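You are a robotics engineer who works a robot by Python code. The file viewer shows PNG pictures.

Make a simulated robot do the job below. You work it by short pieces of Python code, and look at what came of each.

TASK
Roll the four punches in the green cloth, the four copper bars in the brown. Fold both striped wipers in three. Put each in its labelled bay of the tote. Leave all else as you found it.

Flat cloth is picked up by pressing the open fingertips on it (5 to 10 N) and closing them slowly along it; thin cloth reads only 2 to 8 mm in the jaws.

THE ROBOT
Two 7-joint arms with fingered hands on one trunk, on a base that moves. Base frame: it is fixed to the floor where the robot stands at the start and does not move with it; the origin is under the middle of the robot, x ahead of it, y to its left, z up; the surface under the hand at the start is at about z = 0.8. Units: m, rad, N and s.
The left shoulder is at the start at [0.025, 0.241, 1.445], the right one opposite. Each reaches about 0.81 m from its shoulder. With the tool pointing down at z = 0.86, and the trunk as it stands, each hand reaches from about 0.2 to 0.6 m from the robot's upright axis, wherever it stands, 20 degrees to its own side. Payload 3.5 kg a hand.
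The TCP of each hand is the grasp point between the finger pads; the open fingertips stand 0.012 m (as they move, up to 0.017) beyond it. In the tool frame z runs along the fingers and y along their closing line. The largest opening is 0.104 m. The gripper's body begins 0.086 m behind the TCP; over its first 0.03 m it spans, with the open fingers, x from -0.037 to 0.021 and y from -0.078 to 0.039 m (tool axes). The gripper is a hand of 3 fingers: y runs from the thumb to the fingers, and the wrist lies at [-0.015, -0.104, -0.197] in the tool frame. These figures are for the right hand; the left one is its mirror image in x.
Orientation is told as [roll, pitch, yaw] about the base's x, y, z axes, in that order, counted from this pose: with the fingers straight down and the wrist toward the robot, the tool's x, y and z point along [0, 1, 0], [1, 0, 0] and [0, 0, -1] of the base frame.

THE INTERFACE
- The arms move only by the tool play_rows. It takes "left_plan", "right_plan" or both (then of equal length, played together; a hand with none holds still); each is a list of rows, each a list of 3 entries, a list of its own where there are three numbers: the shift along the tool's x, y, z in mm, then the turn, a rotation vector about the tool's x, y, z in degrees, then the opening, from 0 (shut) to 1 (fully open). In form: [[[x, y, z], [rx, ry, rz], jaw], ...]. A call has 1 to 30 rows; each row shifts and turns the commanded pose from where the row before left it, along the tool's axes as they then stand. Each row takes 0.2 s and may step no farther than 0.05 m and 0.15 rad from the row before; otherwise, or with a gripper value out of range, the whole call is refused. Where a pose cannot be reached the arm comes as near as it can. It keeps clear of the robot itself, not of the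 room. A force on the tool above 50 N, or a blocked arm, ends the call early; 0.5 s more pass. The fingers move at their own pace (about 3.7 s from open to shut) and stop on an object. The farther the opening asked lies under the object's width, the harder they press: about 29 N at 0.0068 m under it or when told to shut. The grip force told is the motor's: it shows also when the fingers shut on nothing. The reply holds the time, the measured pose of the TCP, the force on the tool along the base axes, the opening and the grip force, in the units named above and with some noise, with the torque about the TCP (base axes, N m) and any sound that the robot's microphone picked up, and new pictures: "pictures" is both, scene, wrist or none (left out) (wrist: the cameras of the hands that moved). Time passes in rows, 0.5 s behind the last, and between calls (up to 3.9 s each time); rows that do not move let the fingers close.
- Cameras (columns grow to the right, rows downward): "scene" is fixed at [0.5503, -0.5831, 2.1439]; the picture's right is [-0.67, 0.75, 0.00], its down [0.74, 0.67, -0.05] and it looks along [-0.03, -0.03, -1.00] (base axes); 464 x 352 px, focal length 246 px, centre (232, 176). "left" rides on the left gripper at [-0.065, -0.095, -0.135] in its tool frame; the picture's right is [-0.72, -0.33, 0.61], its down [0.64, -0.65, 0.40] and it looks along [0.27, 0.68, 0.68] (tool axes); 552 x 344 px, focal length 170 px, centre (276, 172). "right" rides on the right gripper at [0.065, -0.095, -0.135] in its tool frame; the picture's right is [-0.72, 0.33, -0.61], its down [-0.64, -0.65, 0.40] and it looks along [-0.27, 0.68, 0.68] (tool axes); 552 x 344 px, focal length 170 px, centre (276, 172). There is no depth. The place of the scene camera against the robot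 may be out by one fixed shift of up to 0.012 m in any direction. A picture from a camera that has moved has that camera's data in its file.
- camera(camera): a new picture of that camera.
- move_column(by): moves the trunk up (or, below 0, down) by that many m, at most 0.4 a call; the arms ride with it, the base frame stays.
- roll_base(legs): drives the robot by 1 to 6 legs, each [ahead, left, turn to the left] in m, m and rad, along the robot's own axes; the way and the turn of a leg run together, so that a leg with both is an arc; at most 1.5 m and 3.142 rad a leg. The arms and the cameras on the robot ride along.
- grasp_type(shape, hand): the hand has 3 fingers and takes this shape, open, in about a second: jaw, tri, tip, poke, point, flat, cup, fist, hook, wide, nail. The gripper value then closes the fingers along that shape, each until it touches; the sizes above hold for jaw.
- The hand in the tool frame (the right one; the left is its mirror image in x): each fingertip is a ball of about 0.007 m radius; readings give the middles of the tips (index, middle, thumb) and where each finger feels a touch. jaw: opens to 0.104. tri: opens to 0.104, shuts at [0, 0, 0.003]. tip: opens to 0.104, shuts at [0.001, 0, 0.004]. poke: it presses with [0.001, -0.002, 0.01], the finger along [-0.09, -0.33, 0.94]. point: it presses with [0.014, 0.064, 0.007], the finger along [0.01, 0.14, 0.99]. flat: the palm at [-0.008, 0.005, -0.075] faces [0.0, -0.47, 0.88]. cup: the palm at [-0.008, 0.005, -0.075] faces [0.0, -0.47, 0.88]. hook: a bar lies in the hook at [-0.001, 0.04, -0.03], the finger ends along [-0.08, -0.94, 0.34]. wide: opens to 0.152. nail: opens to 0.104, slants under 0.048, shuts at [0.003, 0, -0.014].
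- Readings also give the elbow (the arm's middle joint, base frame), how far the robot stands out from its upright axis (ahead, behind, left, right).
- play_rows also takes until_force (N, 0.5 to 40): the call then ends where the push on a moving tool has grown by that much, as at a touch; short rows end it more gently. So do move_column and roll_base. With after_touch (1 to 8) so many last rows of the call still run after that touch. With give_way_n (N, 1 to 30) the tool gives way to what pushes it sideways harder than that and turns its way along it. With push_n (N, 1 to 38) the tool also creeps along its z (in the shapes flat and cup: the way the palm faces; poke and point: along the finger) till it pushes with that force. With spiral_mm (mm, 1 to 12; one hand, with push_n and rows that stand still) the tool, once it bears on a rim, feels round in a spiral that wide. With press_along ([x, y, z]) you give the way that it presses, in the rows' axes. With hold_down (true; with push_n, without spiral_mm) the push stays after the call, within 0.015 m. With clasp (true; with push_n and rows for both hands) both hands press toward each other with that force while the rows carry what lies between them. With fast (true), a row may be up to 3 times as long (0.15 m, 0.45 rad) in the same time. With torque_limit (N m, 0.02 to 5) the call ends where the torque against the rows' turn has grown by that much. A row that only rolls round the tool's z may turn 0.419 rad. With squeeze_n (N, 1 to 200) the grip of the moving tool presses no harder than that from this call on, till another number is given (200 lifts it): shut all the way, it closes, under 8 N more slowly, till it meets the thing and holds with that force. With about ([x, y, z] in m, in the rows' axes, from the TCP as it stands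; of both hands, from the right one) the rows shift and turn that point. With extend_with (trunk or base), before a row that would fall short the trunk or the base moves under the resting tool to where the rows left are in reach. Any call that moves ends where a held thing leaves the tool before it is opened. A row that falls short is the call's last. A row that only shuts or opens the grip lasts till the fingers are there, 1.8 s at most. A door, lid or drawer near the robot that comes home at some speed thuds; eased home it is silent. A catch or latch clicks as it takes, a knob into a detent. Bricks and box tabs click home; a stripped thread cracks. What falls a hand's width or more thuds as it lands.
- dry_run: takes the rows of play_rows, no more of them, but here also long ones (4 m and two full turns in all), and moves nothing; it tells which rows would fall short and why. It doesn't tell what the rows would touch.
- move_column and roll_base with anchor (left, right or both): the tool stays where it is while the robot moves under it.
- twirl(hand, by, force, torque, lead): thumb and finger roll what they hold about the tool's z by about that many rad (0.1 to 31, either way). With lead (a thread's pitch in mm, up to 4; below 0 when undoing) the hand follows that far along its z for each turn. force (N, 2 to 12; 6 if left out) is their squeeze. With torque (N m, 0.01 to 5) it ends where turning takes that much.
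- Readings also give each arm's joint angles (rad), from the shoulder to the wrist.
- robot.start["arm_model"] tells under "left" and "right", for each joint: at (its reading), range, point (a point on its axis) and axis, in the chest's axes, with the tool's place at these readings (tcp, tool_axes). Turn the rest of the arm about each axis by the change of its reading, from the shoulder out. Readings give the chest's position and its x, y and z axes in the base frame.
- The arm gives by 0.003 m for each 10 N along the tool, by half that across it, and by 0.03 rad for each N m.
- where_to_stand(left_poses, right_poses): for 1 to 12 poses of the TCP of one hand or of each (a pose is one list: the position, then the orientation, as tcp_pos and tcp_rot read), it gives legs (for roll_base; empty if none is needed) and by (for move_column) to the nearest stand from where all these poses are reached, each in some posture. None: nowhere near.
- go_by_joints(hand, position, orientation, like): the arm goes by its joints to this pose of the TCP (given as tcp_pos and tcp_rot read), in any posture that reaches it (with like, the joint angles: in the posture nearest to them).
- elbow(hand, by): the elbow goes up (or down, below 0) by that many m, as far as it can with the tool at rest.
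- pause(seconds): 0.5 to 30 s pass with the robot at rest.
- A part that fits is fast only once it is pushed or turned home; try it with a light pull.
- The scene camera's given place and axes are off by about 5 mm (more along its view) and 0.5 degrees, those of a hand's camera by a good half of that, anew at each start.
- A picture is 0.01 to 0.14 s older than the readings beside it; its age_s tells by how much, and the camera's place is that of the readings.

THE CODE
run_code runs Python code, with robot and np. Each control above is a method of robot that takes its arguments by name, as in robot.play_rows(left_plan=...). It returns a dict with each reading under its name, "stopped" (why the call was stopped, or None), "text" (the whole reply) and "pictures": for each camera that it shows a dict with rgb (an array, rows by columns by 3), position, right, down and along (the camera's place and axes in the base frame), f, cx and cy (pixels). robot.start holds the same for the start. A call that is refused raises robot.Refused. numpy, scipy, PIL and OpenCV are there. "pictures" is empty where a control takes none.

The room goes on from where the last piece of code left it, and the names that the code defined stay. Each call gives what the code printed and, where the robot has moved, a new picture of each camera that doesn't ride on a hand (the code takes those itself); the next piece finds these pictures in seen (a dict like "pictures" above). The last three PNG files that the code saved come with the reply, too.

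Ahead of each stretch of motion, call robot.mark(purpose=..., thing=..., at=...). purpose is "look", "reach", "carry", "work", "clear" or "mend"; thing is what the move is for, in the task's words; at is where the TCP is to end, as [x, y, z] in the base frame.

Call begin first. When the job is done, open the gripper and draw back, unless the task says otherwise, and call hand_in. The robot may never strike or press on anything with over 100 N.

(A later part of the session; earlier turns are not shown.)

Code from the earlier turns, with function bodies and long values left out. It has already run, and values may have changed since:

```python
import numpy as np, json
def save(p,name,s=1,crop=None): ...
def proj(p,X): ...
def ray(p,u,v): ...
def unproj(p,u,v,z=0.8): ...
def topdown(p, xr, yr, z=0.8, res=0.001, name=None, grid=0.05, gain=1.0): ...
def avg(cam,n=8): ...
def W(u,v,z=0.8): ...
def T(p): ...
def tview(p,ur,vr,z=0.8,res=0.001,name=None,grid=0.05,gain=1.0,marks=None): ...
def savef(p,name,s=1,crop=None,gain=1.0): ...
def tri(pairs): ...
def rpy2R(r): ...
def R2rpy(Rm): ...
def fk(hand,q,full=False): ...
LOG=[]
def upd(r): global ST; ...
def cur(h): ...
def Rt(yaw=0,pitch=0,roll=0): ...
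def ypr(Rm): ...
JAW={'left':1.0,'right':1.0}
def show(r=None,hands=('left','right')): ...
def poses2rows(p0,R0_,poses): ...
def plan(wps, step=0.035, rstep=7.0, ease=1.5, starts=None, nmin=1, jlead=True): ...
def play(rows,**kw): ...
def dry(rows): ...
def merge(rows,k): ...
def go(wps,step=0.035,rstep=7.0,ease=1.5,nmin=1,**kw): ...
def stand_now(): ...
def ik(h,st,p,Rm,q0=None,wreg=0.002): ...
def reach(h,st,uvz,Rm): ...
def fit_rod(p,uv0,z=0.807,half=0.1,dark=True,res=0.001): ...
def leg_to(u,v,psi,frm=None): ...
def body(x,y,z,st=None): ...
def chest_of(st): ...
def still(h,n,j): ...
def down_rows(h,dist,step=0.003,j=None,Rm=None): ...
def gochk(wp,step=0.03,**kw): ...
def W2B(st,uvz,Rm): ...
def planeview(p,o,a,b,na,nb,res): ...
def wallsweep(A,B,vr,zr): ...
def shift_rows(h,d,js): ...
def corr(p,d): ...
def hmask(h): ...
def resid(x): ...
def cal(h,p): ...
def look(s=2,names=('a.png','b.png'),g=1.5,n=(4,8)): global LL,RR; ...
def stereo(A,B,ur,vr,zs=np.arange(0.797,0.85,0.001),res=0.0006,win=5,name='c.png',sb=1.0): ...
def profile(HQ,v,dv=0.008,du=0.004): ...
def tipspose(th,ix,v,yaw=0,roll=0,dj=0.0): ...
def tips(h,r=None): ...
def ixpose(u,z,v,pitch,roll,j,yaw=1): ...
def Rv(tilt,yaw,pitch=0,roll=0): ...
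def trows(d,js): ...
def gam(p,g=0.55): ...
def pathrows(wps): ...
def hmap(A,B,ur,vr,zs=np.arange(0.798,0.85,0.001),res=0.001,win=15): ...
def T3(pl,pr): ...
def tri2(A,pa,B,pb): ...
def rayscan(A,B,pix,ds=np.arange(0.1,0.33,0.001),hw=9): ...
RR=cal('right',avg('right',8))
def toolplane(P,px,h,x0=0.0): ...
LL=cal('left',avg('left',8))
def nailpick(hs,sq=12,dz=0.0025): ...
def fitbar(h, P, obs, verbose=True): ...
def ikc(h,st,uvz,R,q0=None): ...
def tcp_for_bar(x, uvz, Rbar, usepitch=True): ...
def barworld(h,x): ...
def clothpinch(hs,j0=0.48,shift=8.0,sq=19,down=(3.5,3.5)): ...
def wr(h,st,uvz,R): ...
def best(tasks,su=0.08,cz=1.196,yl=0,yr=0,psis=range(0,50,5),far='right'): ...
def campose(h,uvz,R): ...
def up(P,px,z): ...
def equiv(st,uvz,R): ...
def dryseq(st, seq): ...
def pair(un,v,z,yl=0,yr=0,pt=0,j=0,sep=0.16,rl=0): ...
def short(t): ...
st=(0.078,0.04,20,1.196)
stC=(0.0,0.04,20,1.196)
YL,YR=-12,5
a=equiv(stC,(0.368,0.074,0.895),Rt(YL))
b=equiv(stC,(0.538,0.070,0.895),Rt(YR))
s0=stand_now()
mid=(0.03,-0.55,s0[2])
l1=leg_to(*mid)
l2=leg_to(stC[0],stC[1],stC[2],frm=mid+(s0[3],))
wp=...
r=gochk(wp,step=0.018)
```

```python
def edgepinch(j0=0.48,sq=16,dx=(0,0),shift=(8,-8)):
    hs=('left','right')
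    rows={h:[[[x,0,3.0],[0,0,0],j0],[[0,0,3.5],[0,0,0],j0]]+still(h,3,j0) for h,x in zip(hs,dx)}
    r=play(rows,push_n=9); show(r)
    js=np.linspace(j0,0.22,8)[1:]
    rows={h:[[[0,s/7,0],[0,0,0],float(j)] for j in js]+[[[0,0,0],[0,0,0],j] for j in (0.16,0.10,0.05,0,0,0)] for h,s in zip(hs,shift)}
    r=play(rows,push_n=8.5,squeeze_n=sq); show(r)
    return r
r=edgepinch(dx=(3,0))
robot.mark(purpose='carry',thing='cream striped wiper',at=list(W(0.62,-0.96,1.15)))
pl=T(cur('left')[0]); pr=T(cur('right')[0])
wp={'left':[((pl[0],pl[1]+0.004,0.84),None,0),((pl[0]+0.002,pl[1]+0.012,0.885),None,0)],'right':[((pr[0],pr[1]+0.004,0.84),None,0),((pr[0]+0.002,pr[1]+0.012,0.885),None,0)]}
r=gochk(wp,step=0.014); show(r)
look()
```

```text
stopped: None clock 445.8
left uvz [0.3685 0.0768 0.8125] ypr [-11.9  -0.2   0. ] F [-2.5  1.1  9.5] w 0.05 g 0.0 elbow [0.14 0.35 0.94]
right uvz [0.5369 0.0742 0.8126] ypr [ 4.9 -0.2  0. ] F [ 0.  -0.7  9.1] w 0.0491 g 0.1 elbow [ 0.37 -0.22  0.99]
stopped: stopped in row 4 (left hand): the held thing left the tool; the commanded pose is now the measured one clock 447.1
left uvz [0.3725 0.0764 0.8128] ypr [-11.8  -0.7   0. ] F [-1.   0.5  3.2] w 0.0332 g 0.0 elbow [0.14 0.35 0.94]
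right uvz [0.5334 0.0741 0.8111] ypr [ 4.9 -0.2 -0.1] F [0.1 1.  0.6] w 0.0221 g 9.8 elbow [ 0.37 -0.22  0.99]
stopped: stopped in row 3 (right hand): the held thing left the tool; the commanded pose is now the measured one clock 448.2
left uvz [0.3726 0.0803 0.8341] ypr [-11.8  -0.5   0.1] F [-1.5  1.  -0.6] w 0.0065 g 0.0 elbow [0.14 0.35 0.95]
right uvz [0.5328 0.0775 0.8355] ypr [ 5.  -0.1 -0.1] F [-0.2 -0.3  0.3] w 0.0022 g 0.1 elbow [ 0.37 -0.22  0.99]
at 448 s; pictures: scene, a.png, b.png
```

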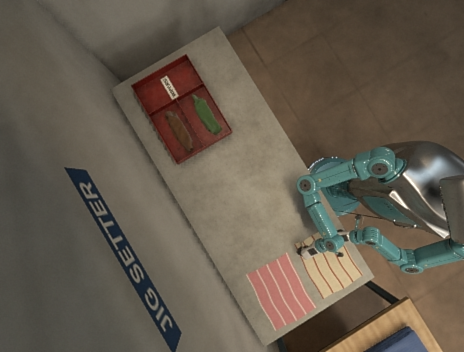

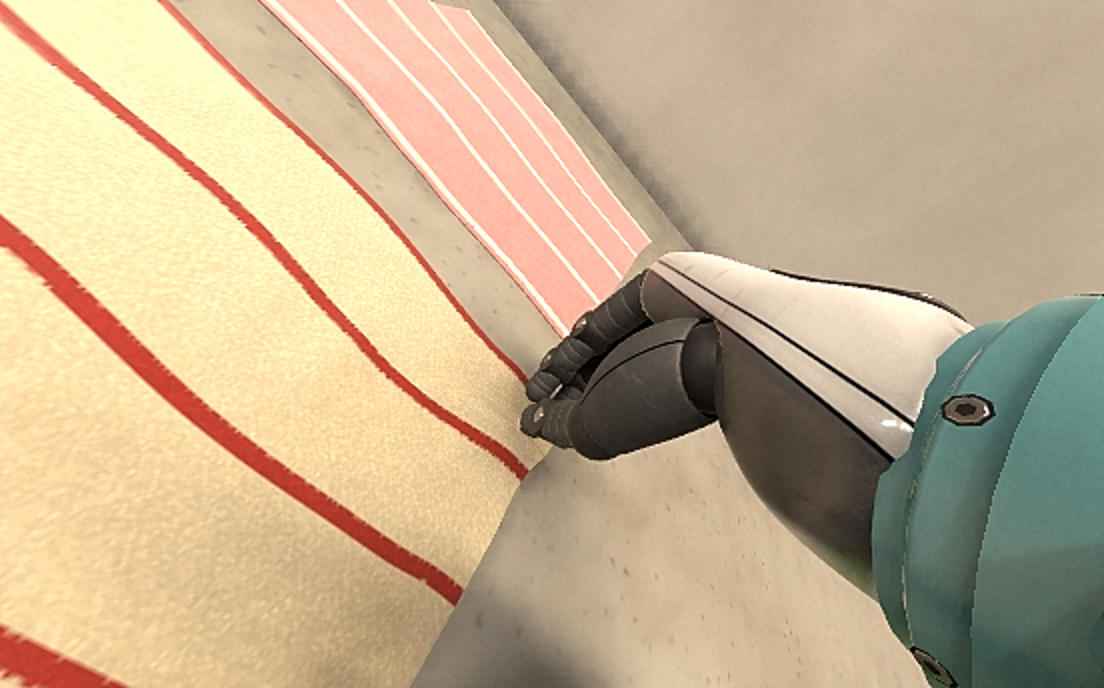

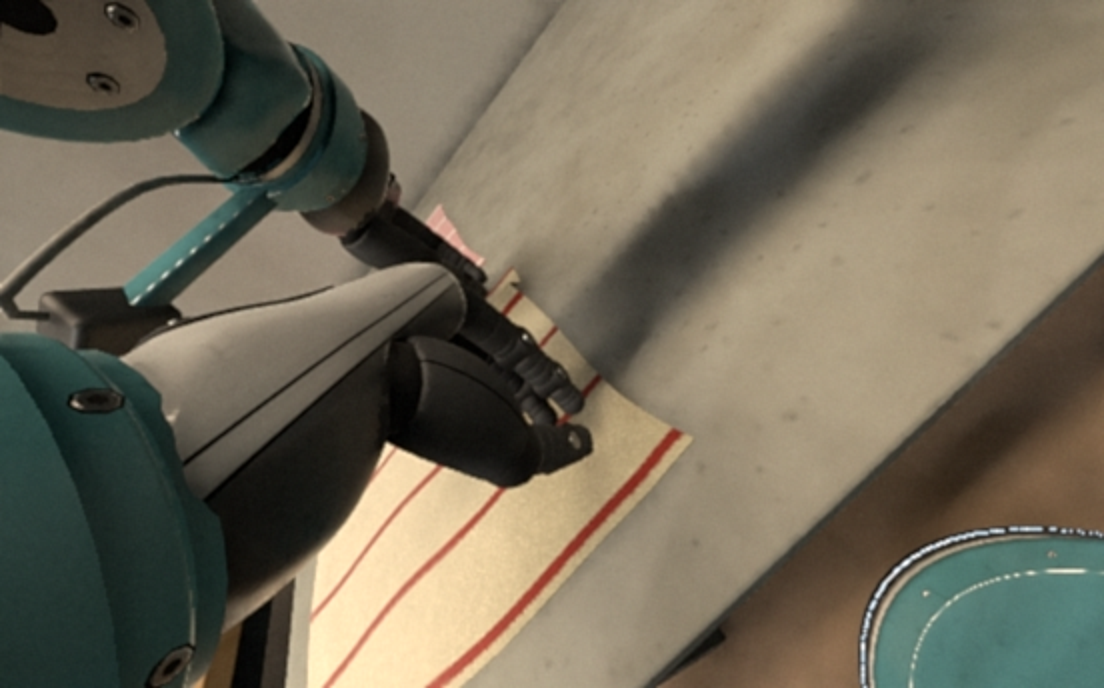

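```python
print(JAW)
robot.mark(purpose='mend',thing='cream striped wiper: pinch the corners anew',at=list(W(0.535,0.075,0.812)))
print('near corner',up(LL,(692,437),0.801),'stripe ends',up(LL,(600,378),0.801),up(LL,(557,329),0.801),up(LL,(522,295),0.801),'far corner',up(LL,(514,267),0.805))
print('R stripes',up(RR,(458,600),0.801),up(RR,(526,477),0.801),up(RR,(527,383),0.801),up(RR,(480,335),0.801))
js=np.linspace(0.12,0.48,7)
rows={h:[[[0,0,0],[0,0,0],float(j)] for j in js] for h in ('left','right')}
r=play(rows); show(r)
look()
tview(RR,(0.42,0.66),(0.02,0.26),z=0.801,res=0.0003,name='c.png',gain=1.0,grid=0.02)
```

```text
{'left': 0.0, 'right': 0.0}
near corner [0.333 0.047 0.801] stripe ends [0.395 0.059 0.801] [0.454 0.056 0.801] [0.518 0.057 0.801] far corner [0.551 0.044 0.805]
R stripes [0.454 0.055 0.801] [0.515 0.053 0.801] [0.562 0.082 0.801] [0.564 0.123 0.801]
stopped: None clock 452.2
left uvz [0.3726 0.0803 0.8341] ypr [-11.7  -0.4   0.1] F [-1.5  0.9 -0.7] w 0.047 g 0.1 elbow [0.14 0.35 0.95]
right uvz [0.5328 0.0775 0.8355] ypr [ 4.9 -0.1 -0.1] F [-0.6 -0.2  0.5] w 0.0481 g 0.0 elbow [ 0.37 -0.22  0.99]
at 452 s; pictures: scene, a.png, b.png, c.png
```

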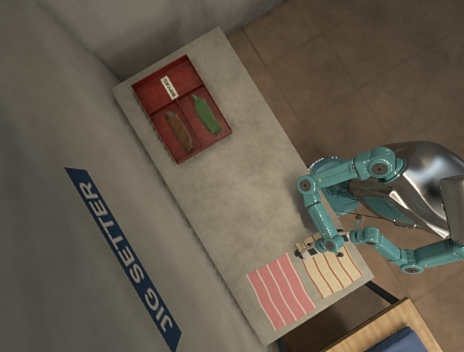

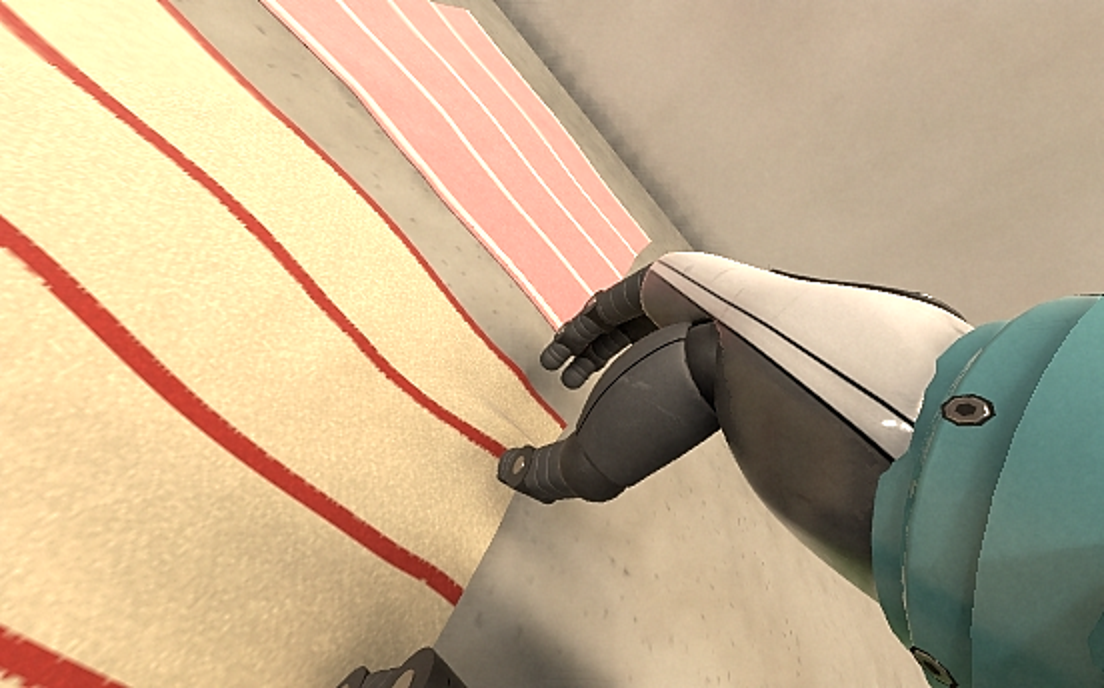

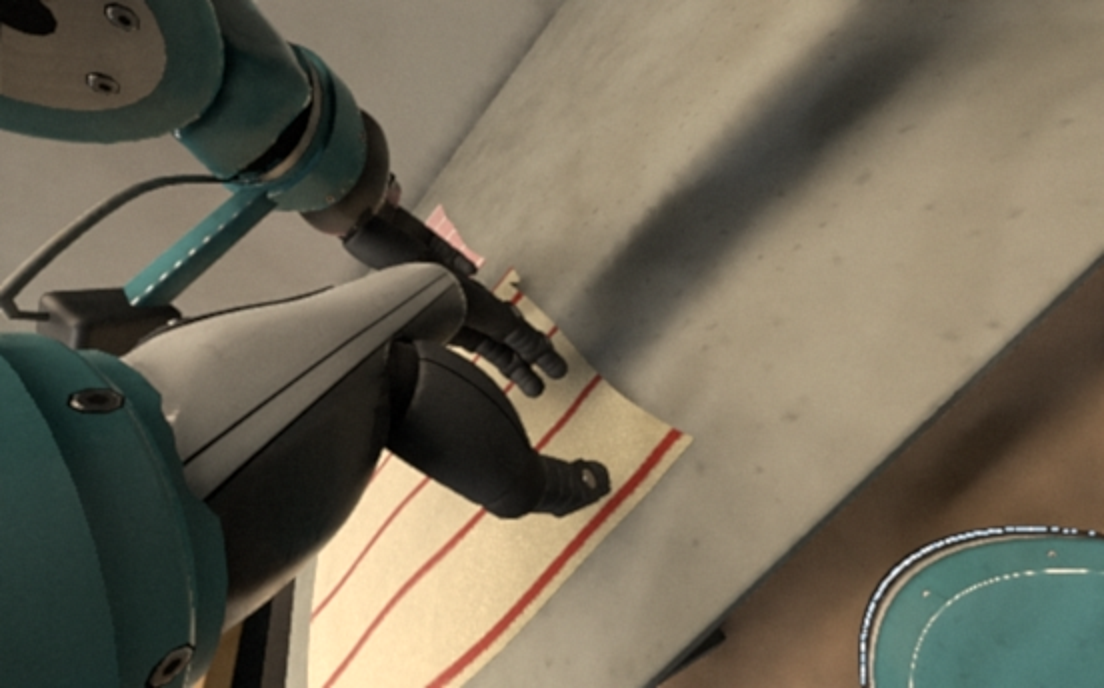

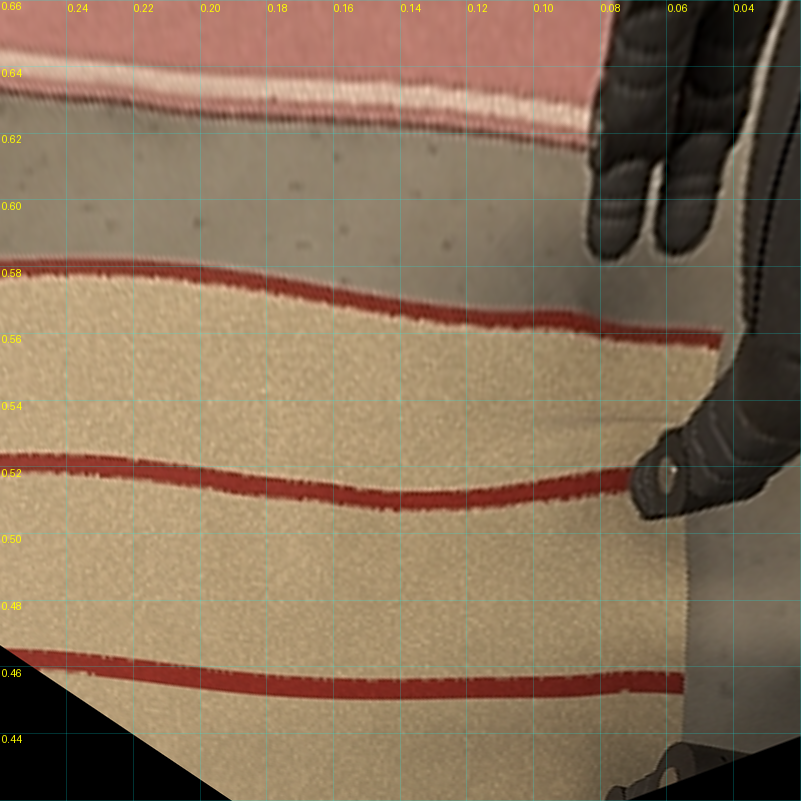

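```python
def runrows(rows,hs,maxtry=5,**kw):
    import re
    for k in range(maxtry):
        r=play(rows,**kw); show(r,hs)
        s=r['stopped']
        if s is None or 'left the tool' not in s: return r
        n=int(re.search(r'row (\d+)',s).group(1))
        rest={h:rows[h][n:] for h in rows}
        rows={h:still(h,2,rows[h][n-1][2])+rest[h] for h in rows}
    return r
def edgepinch(j0=(0.48,0.48),sq=16,dx=(0,0),shift=(8,-8)):
    hs=('left','right')
    rows={h:[[[x,0,3.0],[0,0,0],j],[[0,0,3.5],[0,0,0],j]]+still(h,3,j) for h,x,j in zip(hs,dx,j0)}
    r=play(rows,push_n=9); show(r)
    rows={h:[[[0,s/7,0],[0,0,0],float(j)] for j in np.linspace(jj,0.22,8)[1:]]+[[[0,0,0],[0,0,0],j] for j in (0.16,0.10,0.05,0,0,0)] for h,s,jj in zip(hs,shift,j0)}
    return runrows(rows,hs,push_n=8.5,squeeze_n=sq)
seq=[{'left':((0.379,0.076,0.812),Rt(YL),0),'right':((0.523,0.071,0.812),Rt(YR),0)}]
print(short(dryseq(stand_now(),seq)))
wp={'left':[((0.3725,0.0775,0.821),Rt(YL),0.48)],'right':[((0.526,0.071,0.821),Rt(YR),0.42)]}
r=gochk(wp,step=0.008); tips('left'); tips('right')
r=edgepinch(j0=(0.48,0.42),shift=(6,-3))
look()
```

```text
every row is in reach

left index [0.4019 0.0646 0.8159] thumb [0.3405 0.0849 0.817 ] touch []
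right index [0.554  0.0795 0.8176] thumb [0.4974 0.0689 0.8184] touch []
stopped: None clock 455.1
left uvz [0.3724 0.0772 0.8123] ypr [-12.1  -0.3   0.1] F [-1.6  0.7  8. ] w 0.0505 g 0.0 elbow [0.14 0.35 0.94]
right uvz [0.5268 0.0714 0.8124] ypr [ 4.9 -0.2  0.1] F [-1.2 -0.1  9.8] w 0.0435 g 0.0 elbow [ 0.37 -0.23  0.98]
stopped: stopped in row 2 (left hand): the held thing left the tool; the commanded pose is now the measured one clock 456.4
left uvz [0.3756 0.0767 0.8127] ypr [-11.9  -0.8   0.1] F [-0.2  0.1  2.3] w 0.0429 g 0.0 elbow [0.14 0.35 0.94]
right uvz [0.525  0.072  0.8121] ypr [5.  0.  0.1] F [-0.9  1.5  2.1] w 0.0278 g 5.6 elbow [ 0.37 -0.22  0.98]
stopped: None clock 502.4
left uvz [0.38   0.0754 0.8128] ypr [-12.   -0.7   0. ] F [-1.3  0.2  9.2] w 0.0427 g 0.2 elbow [0.14 0.35 0.94]
right uvz [0.5233 0.0724 0.8112] ypr [ 5.  -0.4  0.3] F [0.  1.3 9.1] w 0.0016 g 16.1 elbow [ 0.36 -0.22  0.98]
at 502 s; pictures: scene, a.png, b.png
```

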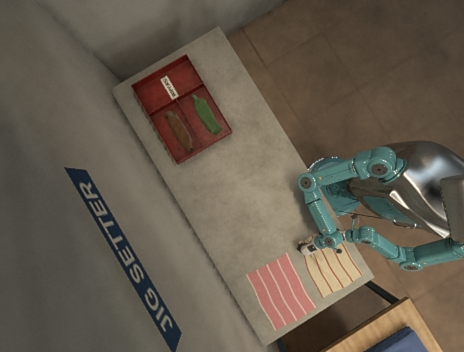

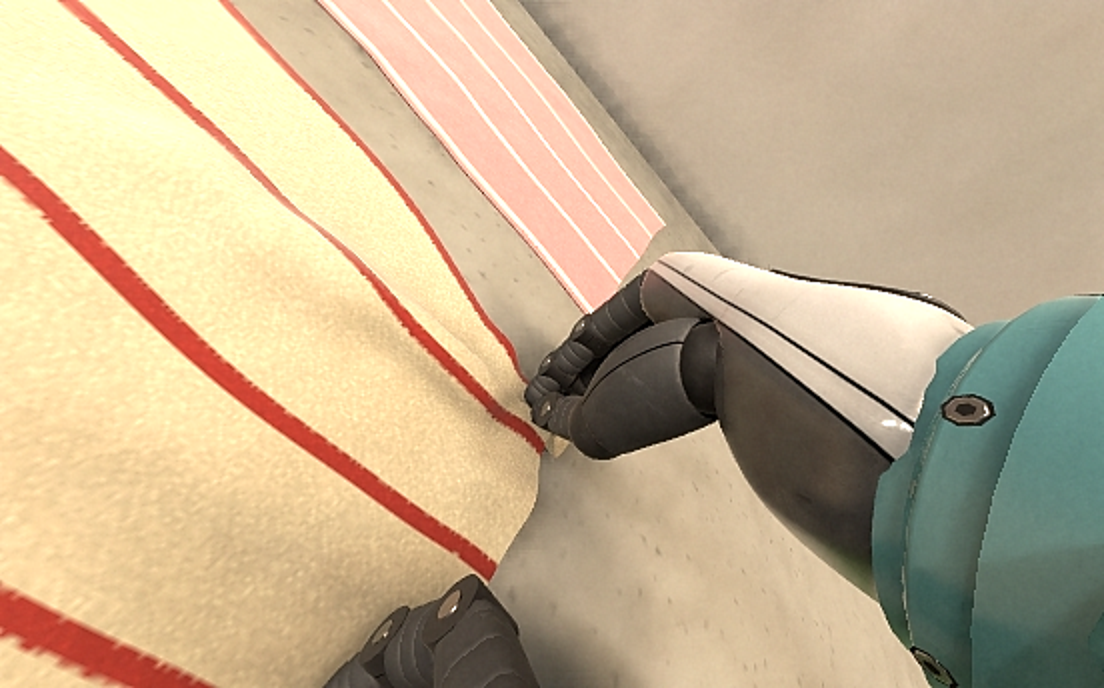

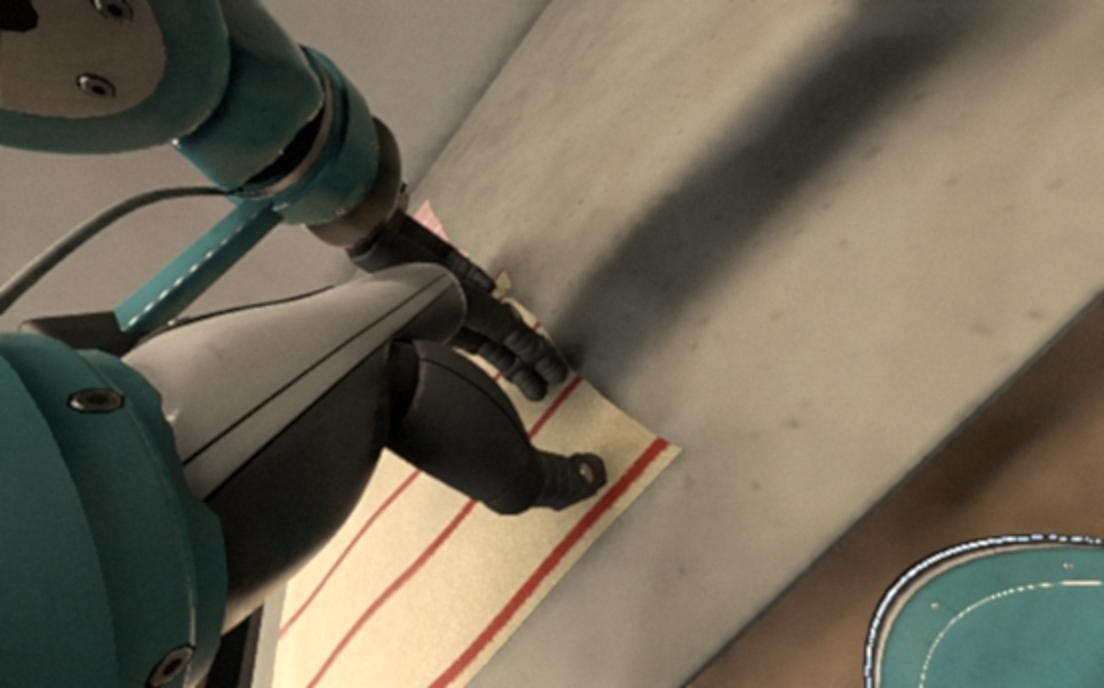

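```python
for x in LOG[-3:]:
    t=x['text'] if isinstance(x,dict) else str(x)
    print('\n'.join(l for l in t.split('\n') if not any(k in l for k in ('chest','trunk travel','stands out','heading','allow a turn','elbow','tcp_rot'))))
    print('-----')
print(JAW)
savef(RR,'a.png',s=10,crop=(235,160,325,250),gain=1.3)
```

```text
clock: 455.1
left_tcp_pos: [0.3786, -0.0357, 0.8123]
left_contact_force: [-1.3, 1.1, 8.0]
left_mean force: [-1.31, 1.25, 11.22]
left_ft_torque: [-0.04, -0.08, 0.0]
left_gripper_width: 0.0505
left_grip_force: 0.0
left_shape: jaw
left_fingertips: [[-0.006, 0.0325, 0.0029], [0.0107, 0.0321, 0.0043], [0.0005, -0.0327, 0.0035]]
left_joint angles: [0.716, 0.157, -1.299, 1.93, 0.134, -1.461, 0.848]
right_tcp_pos: [0.5245, -0.0867, 0.8124]
right_contact_force: [-1.2, 0.3, 9.8]
right_mean force: [-0.52, 0.5, 10.91]
right_ft_torque: [-0.07, -0.04, -0.01]
right_gripper_width: 0.0435
right_grip_force: 0.0
right_shape: jaw
right_fingertips: [[0.0059, 0.0284, 0.004], [-0.0113, 0.0291, 0.0044], [-0.0002, -0.0299, 0.0024]]
right_joint angles: [0.813, 0.483, -1.073, 1.827, 0.192, -1.562, 1.3]
-----
clock: 456.4
left_tcp_pos: [0.3816, -0.0371, 0.8127]
left_contact_force: [-0.2, 0.2, 2.3]
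left_ft_torque: [-0.1, -0.15, 0.02]
left_gripper_width: 0.0429
left_grip_force: 0.0
left_shape: jaw
left_fingertips: [[-0.0066, 0.032, 0.0035], [0.011, 0.0296, 0.0043], [0.0001, -0.0282, 0.0033]]
left_joint angles: [0.716, 0.155, -1.299, 1.927, 0.126, -1.454, 0.85]
right_tcp_pos: [0.523, -0.0856, 0.8121]
right_contact_force: [-0.4, 1.7, 2.1]
right_ft_torque: [-0.2, -0.06, -0.09]
right_gripper_width: 0.0278
right_grip_force: 5.6
right_shape: jaw
right_fingertips: [[0.0055, 0.0175, 0.0032], [-0.0115, 0.0212, 0.0026], [0.0006, -0.0186, 0.0019]]
right_joint angles: [0.812, 0.482, -1.073, 1.833, 0.194, -1.569, 1.3]
stopped in row 2 (left hand): the held thing left the tool; the commanded pose is now the measured one
-----
clock: 502.4
left_tcp_pos: [0.3854, -0.0397, 0.8128]
left_contact_force: [-1.2, 0.6, 9.2]
left_mean force: [-1.06, 0.55, 8.51]
left_ft_torque: [0.05, 0.11, -0.02]
left_gripper_width: 0.0427
left_grip_force: 0.2
left_shape: jaw
left_fingertips: [[-0.006, 0.0276, 0.0041], [0.0109, 0.0281, 0.0037], [-0.0005, -0.0285, 0.0029]]
left_joint angles: [0.709, 0.141, -1.279, 1.904, 0.129, -1.449, 0.827]
right_tcp_pos: [0.5214, -0.0847, 0.8112]
right_contact_force: [0.4, 1.2, 9.1]
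right_mean force: [0.5, 0.73, 8.44]
right_ft_torque: [-0.12, -0.02, -0.05]
right_gripper_width: 0.0016
right_grip_force: 16.1
right_shape: jaw
right_fingertips: [[0.0065, 0.0048, 0.0035], [-0.0099, 0.0027, 0.0023], [-0.0033, -0.0014, -0.0002]]
right_joint angles: [0.791, 0.476, -1.058, 1.836, 0.173, -1.566, 1.292]
-----
{'left': 0, 'right': 0}
at 502 s; pictures: a.png
```

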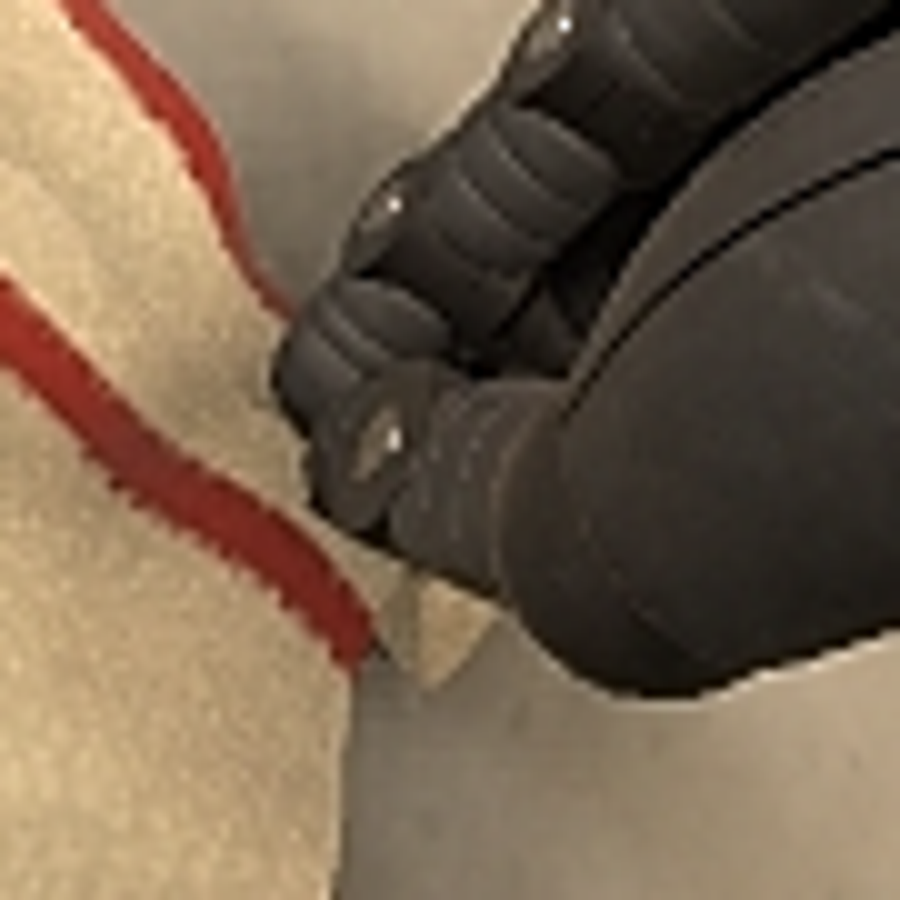

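```python
rows={'left':[[[0,0.6,0],[0,0,0],j] for j in (0.37,0.33,0.29,0.25,0.21)]+[[[0,0,0],[0,0,0],j] for j in (0.16,0.10,0.05,0,0,0)]}
r=play(rows,push_n=8.5,squeeze_n=19); show(r); print(r['left_fingertips'],r['right_fingertips'])
look()
```

```text
stopped: None clock 548.2
left uvz [0.3831 0.075  0.8123] ypr [-12.   -0.6   0.1] F [-1.8  0.1  6.4] w 0.044 g 0.0 elbow [0.14 0.34 0.94]
right uvz [0.5233 0.0724 0.8112] ypr [ 5.  -0.4  0.3] F [0.5 1.  9.6] w 0.0016 g 16.0 elbow [ 0.36 -0.22  0.98]
[[-0.0055, 0.0276, 0.0032], [0.0109, 0.029, 0.0037], [-0.0007, -0.0293, 0.0019]] [[0.0065, 0.0048, 0.0035], [-0.0099, 0.0027, 0.0023], [-0.0033, -0.0014, -0.0002]]
at 548 s; pictures: scene, a.png, b.png
```

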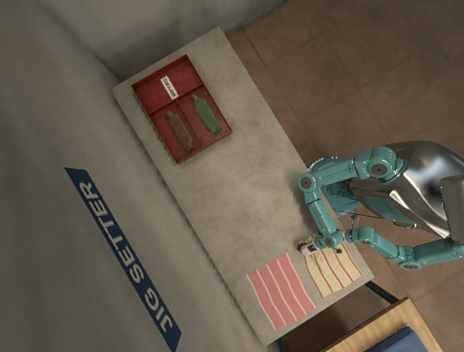

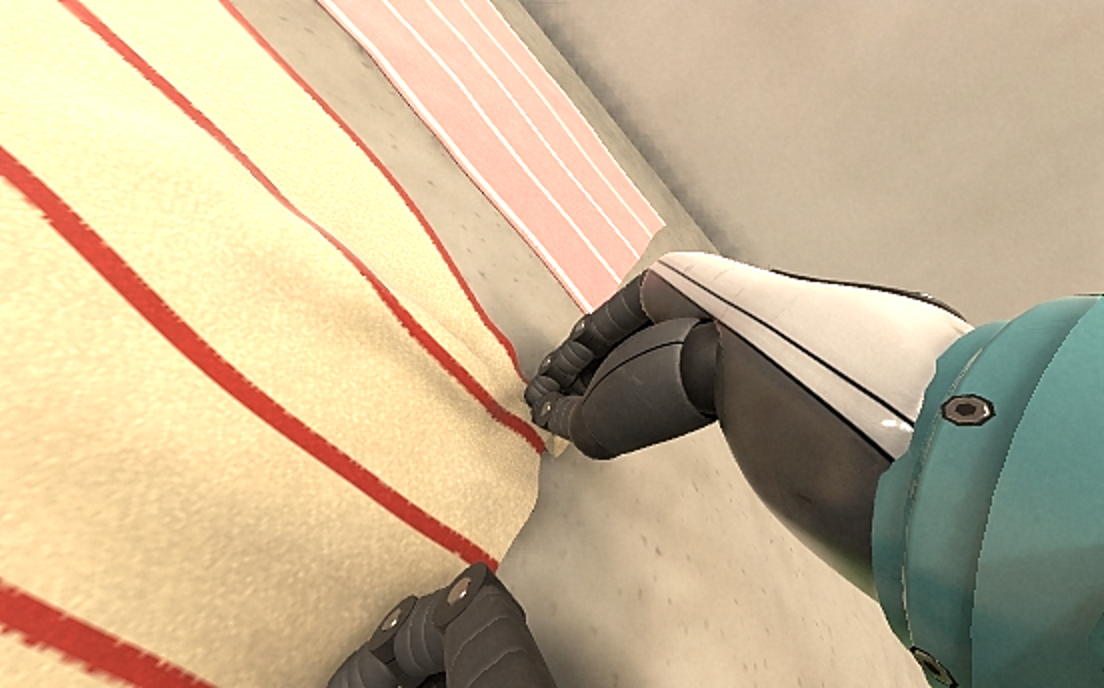

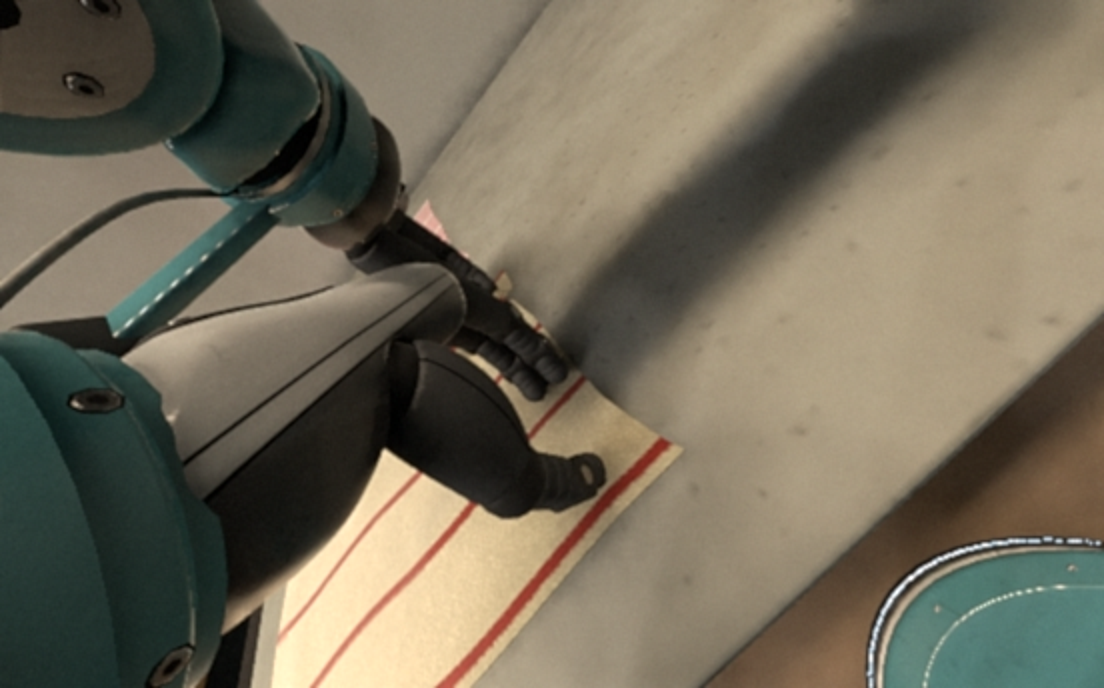

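```python
rows={'left':[[[0,0.0,0.25],[0,0,0],j] for j in (0.37,0.33,0.29,0.25,0.21)]+[[[0,0,0],[0,0,0],j] for j in (0.16,0.10,0.05,0,0)]}
r=play(rows); show(r); print(r['left_fingertips'],r['right_fingertips'],r.get('left_touch'))
print(r['text'])
```

```text
stopped: None clock 594.3
left uvz [0.3838 0.075  0.8128] ypr [-12.   -0.7   0.1] F [0.3 1.2 8.9] w 0.0429 g 0.0 elbow [0.14 0.34 0.94]
right uvz [0.5234 0.0724 0.8112] ypr [ 5.  -0.4  0.3] F [0.3 0.9 9.1] w 0.0016 g 16.0 elbow [ 0.36 -0.22  0.98]
[[-0.0064, 0.0279, 0.0041], [0.0114, 0.0281, 0.0043], [-0.0001, -0.0292, 0.0042]] [[0.0065, 0.0048, 0.0035], [-0.0099, 0.0027, 0.0023], [-0.0033, -0.0014, -0.0002]] None
clock: 594.3
left_tcp_pos: [0.3889, -0.0412, 0.8128]
left_tcp_rot: [0.002, -0.012, -0.508]
left_contact_force: [0.6, 1.1, 8.9]
left_mean force: [-0.81, 1.49, 9.71]
left_ft_torque: [-0.07, 0.1, -0.06]
left_gripper_width: 0.0429
left_grip_force: 0.0
left_shape: jaw
left_fingertips: [[-0.0064, 0.0279, 0.0041], [0.0114, 0.0281, 0.0043], [-0.0001, -0.0292, 0.0042]]
left_joint angles: [0.7, 0.131, -1.262, 1.89, 0.124, -1.443, 0.808]
left_elbow: [0.2319, 0.286, 0.942]
right_tcp_pos: [0.5215, -0.0847, 0.8112]
right_tcp_rot: [0.005, -0.007, -0.211]
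right_contact_force: [0.6, 0.8, 9.1]
right_mean force: [0.8, 0.9, 9.05]
right_ft_torque: [-0.06, -0.01, -0.03]
right_gripper_width: 0.0016
right_grip_force: 16.0
right_shape: jaw
right_fingertips: [[0.0065, 0.0048, 0.0035], [-0.0099, 0.0027, 0.0023], [-0.0033, -0.0014, -0.0002]]
right_joint angles: [0.791, 0.476, -1.058, 1.836, 0.173, -1.566, 1.292]
right_elbow: [0.279, -0.321, 0.98]
left joints allow a turn about the tool's z of: [1.047, -0.873]
trunk travel left (down, up): [-0.29, 0.464]
robot x, y, heading: [0.013, 0.0189, 0.055]
stands out: [0.55, 0.24, 0.32, 0.43]
chest position: [0.0569, 0.0234, 1.1961]
chest axes: [[0.9893, 0.0559, -0.1346], [-0.0564, 0.9984, -0.0002], [0.1344, 0.0078, 0.9909]]
at 594 s; pictures: scene
```

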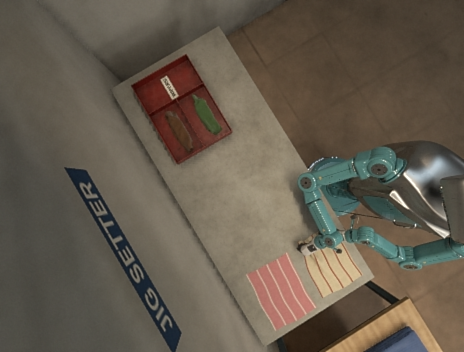

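```python
rows={'left':[[[0,0,-4],[0,0,0],0.45],[[0,0,-4],[0,0,0],0.48],[[0,-2,-4],[0,0,0],0.48],[[0,-2,0],[0,0,0],0.48]],
      'right':[[[0,0,-4],[0,0,0],0.0],[[0,0,-6],[0,0,0],0.0],[[0,0,-7],[0,0,0],0.0],[[0,0,-6],[0,0,0],0.0]]}
r=play(rows); show(r)
look()
savef(RR,'c.png',s=7,crop=(200,150,340,280),gain=1.1)
```

```text
stopped: None clock 595.6
left uvz [0.3795 0.0762 0.8205] ypr [-12.   -0.7   0.1] F [-1.   1.5 -1.1] w 0.0505 g 0.0 elbow [0.14 0.34 0.94]
right uvz [0.5223 0.0717 0.8297] ypr [5.  0.  0.1] F [-0.2  1.  -0.1] w 0.0014 g 16.1 elbow [ 0.37 -0.22  0.98]
at 596 s; pictures: scene, a.png, b.png, c.png
```

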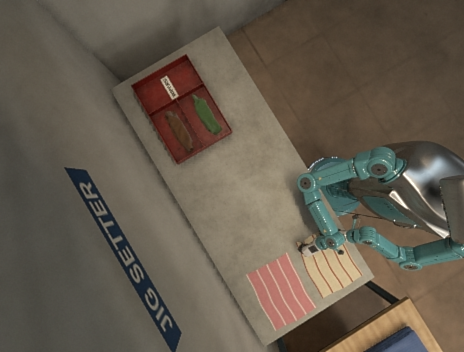

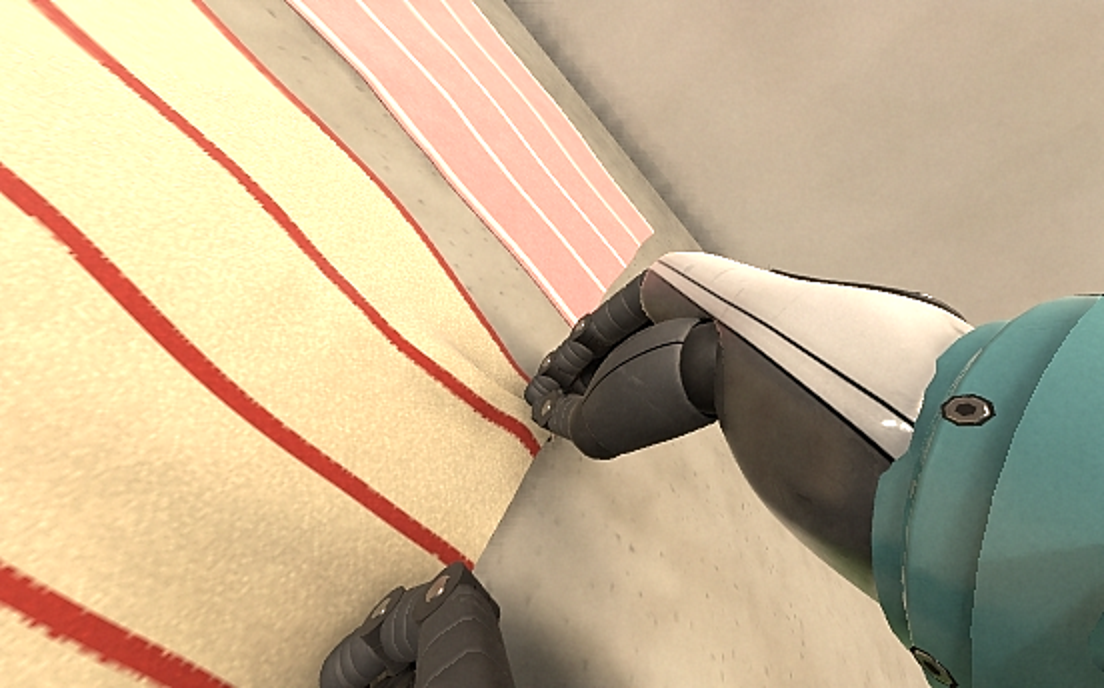

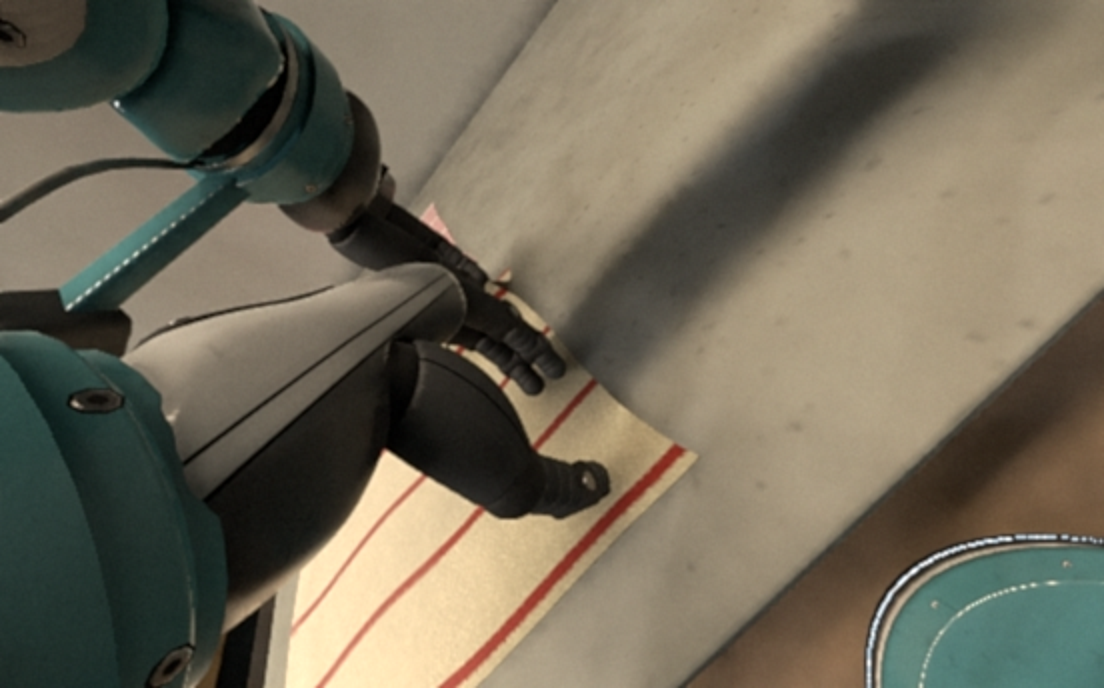

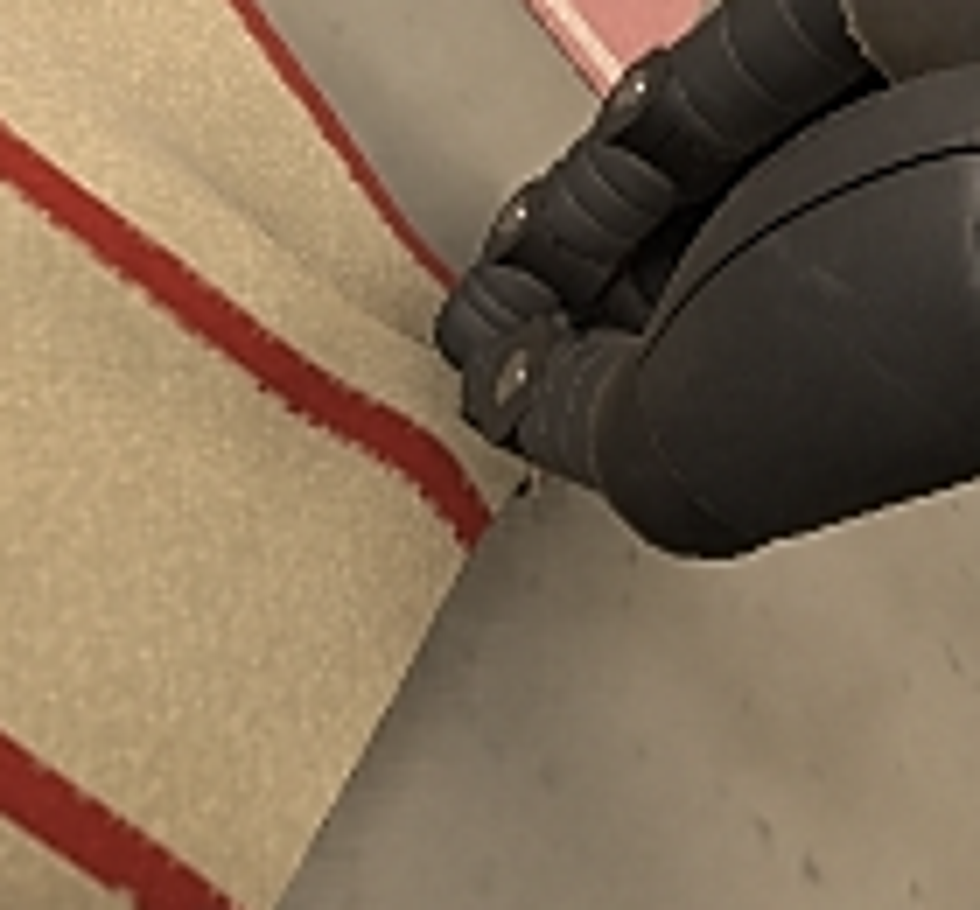

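```python
print('near corner',up(LL,(697,455),0.801),'stripe ends',up(LL,(678,449),0.801),up(LL,(594,381),0.801),up(LL,(549,331),0.803), 'side edge',up(LL,(600,560),0.801))
print(tri2(LL,(549/2,331/2),RR,(470/2,566/2)),tri2(LL,(502/2,293/2),RR,(537/2,451/2)))
tips('left');tips('right')
tview(LL,(0.30,0.56),(0.02,0.26),z=0.801,res=0.0003,name='c.png',gain=1.0,grid=0.02)
for sep in (0.14,0.13,0.12):
    print(sep,short(dryseq(stand_now(),[{'left':((0.38,0.078,0.812),Rt(YL),0.4),'right':((0.38+sep,0.072,0.828),Rt(YR),0)}])))
```

```text
near corner [0.328 0.047 0.801] stripe ends [0.335 0.05  0.801] [0.393 0.057 0.801] [0.449 0.055 0.803] side edge [0.327 0.109 0.801]
(array([0.4544, 0.0549, 0.7991]), 0.0025) (array([0.5082, 0.0588, 0.8151]), 0.0019)
left index [0.4092 0.0635 0.8172] thumb [0.3477 0.083  0.8178] touch []
right index [0.5265 0.0786 0.8262] thumb [0.5228 0.0692 0.8298] touch []
0.14 every row is in reach

0.13 every row is in reach

0.12 every row is in reach
at 596 s; pictures: scene, c.png
```

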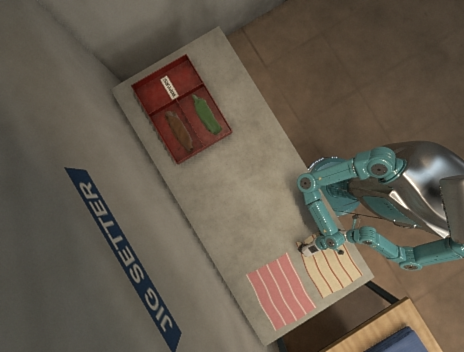

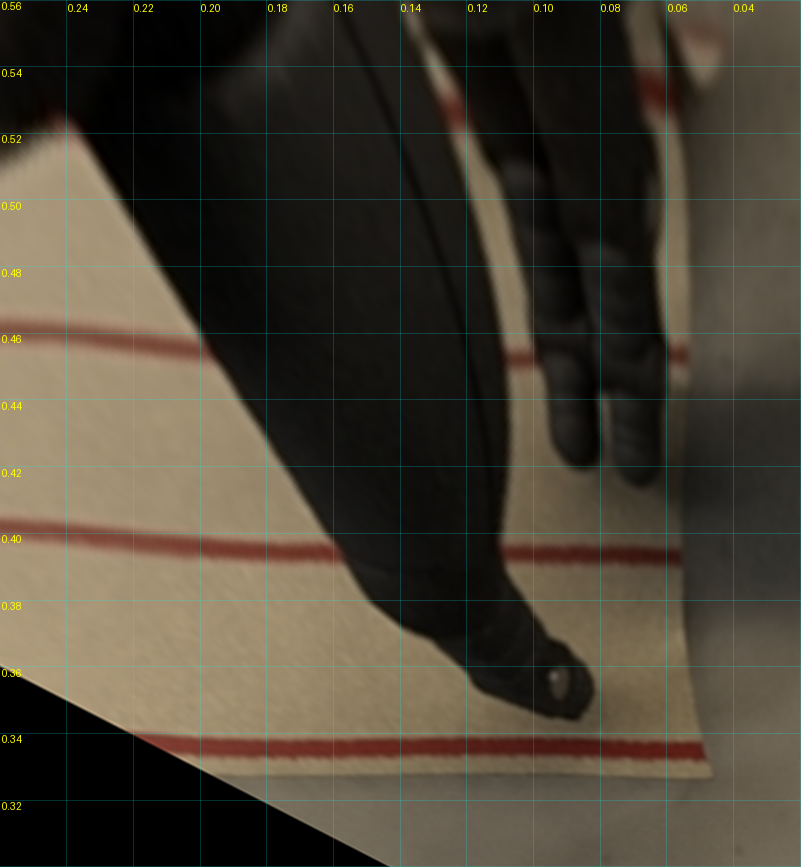

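```python
wp={'left':[((0.368,0.080,0.819),Rt(-9),0.48)],'right':[((0.516,0.072,0.823),None,0)]}
r=gochk(wp,step=0.006); tips('left')
rows={'left':[[[0,0,2.5],[0,0,0],0.48],[[0,0,2.5],[0,0,0],0.48]]+still('left',3,0.48)}
r=play(rows,push_n=6.5); show(r,('left',)); print(r.get('left_mean force'))
rows={'left':[[[0,1.2,0.3],[0,0,0],j] for j in (0.43,0.38,0.33,0.28,0.23,0.20)]}
r=play(rows,squeeze_n=200); show(r,('left',)); print(r['left_fingertips'])
```

```text
left index [0.3986 0.0693 0.8148] thumb [0.3361 0.0855 0.8162] touch []
stopped: None clock 598.1
left uvz [0.3687 0.0796 0.8128] ypr [-9.  -0.4 -0.1] F [-2.1  1.2  5.9] w 0.0497 g 0.0 elbow [0.13 0.34 0.94]
[-1.17, 1.35, 8.31]
stopped: None clock 599.7
left uvz [0.376  0.079  0.8111] ypr [-8.9 -0.4 -0.1] F [-1.1  1.3  7.7] w 0.0124 g 2.3 elbow [0.13 0.34 0.94]
[[-0.0046, 0.0074, 0.0022], [0.0111, 0.0106, 0.0022], [-0.0011, -0.0082, 0.0012]]
at 600 s; pictures: scene
```

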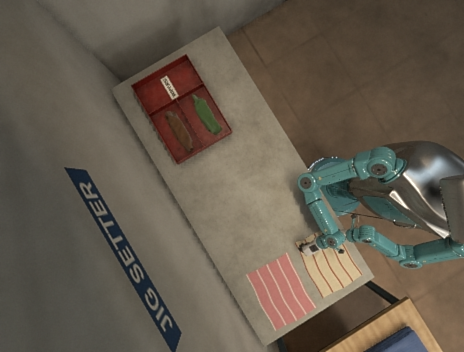

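```python
rows={'left':[[[0,0,0.15],[0,0,0],j] for j in (0.1,0.0,0.0)]}
r=play(rows,squeeze_n=18); show(r,('left',)); print(r['left_fingertips'])
if r['stopped'] is None and r['left_grip_force']>8:
    robot.mark(purpose='carry',thing='cream striped wiper',at=list(W(0.62,-0.96,1.15)))
    wp={'left':[((0.376,0.081,0.835),None,0),((0.376,0.088,0.875),None,0)],'right':[((0.518,0.076,0.835),None,0),((0.520,0.085,0.872),None,0)]}
    r=gochk(wp,step=0.012); show(r)
look()
```

```text
stopped: None clock 601.4
left uvz [0.3763 0.0789 0.8114] ypr [-8.9 -0.4 -0.1] F [-0.7  1.2  9.1] w 0.007 g 17.7 elbow [0.13 0.34 0.94]
[[-0.0056, 0.0067, 0.0033], [0.0104, 0.0081, 0.0031], [-0.0001, -0.0074, 0.001]]
stopped: None clock 603.5
left uvz [0.3753 0.0886 0.8708] ypr [-8.9  0.   0. ] F [-1.1  0.3 -0.4] w 0.0065 g 18.5 elbow [0.15 0.34 0.95]
right uvz [0.5203 0.0853 0.8723] ypr [5.  0.  0.1] F [ 0.2  0.9 -1.1] w 0.0 g 3.4 elbow [ 0.38 -0.21  0.99]
at 604 s; pictures: scene, a.png, b.png
```

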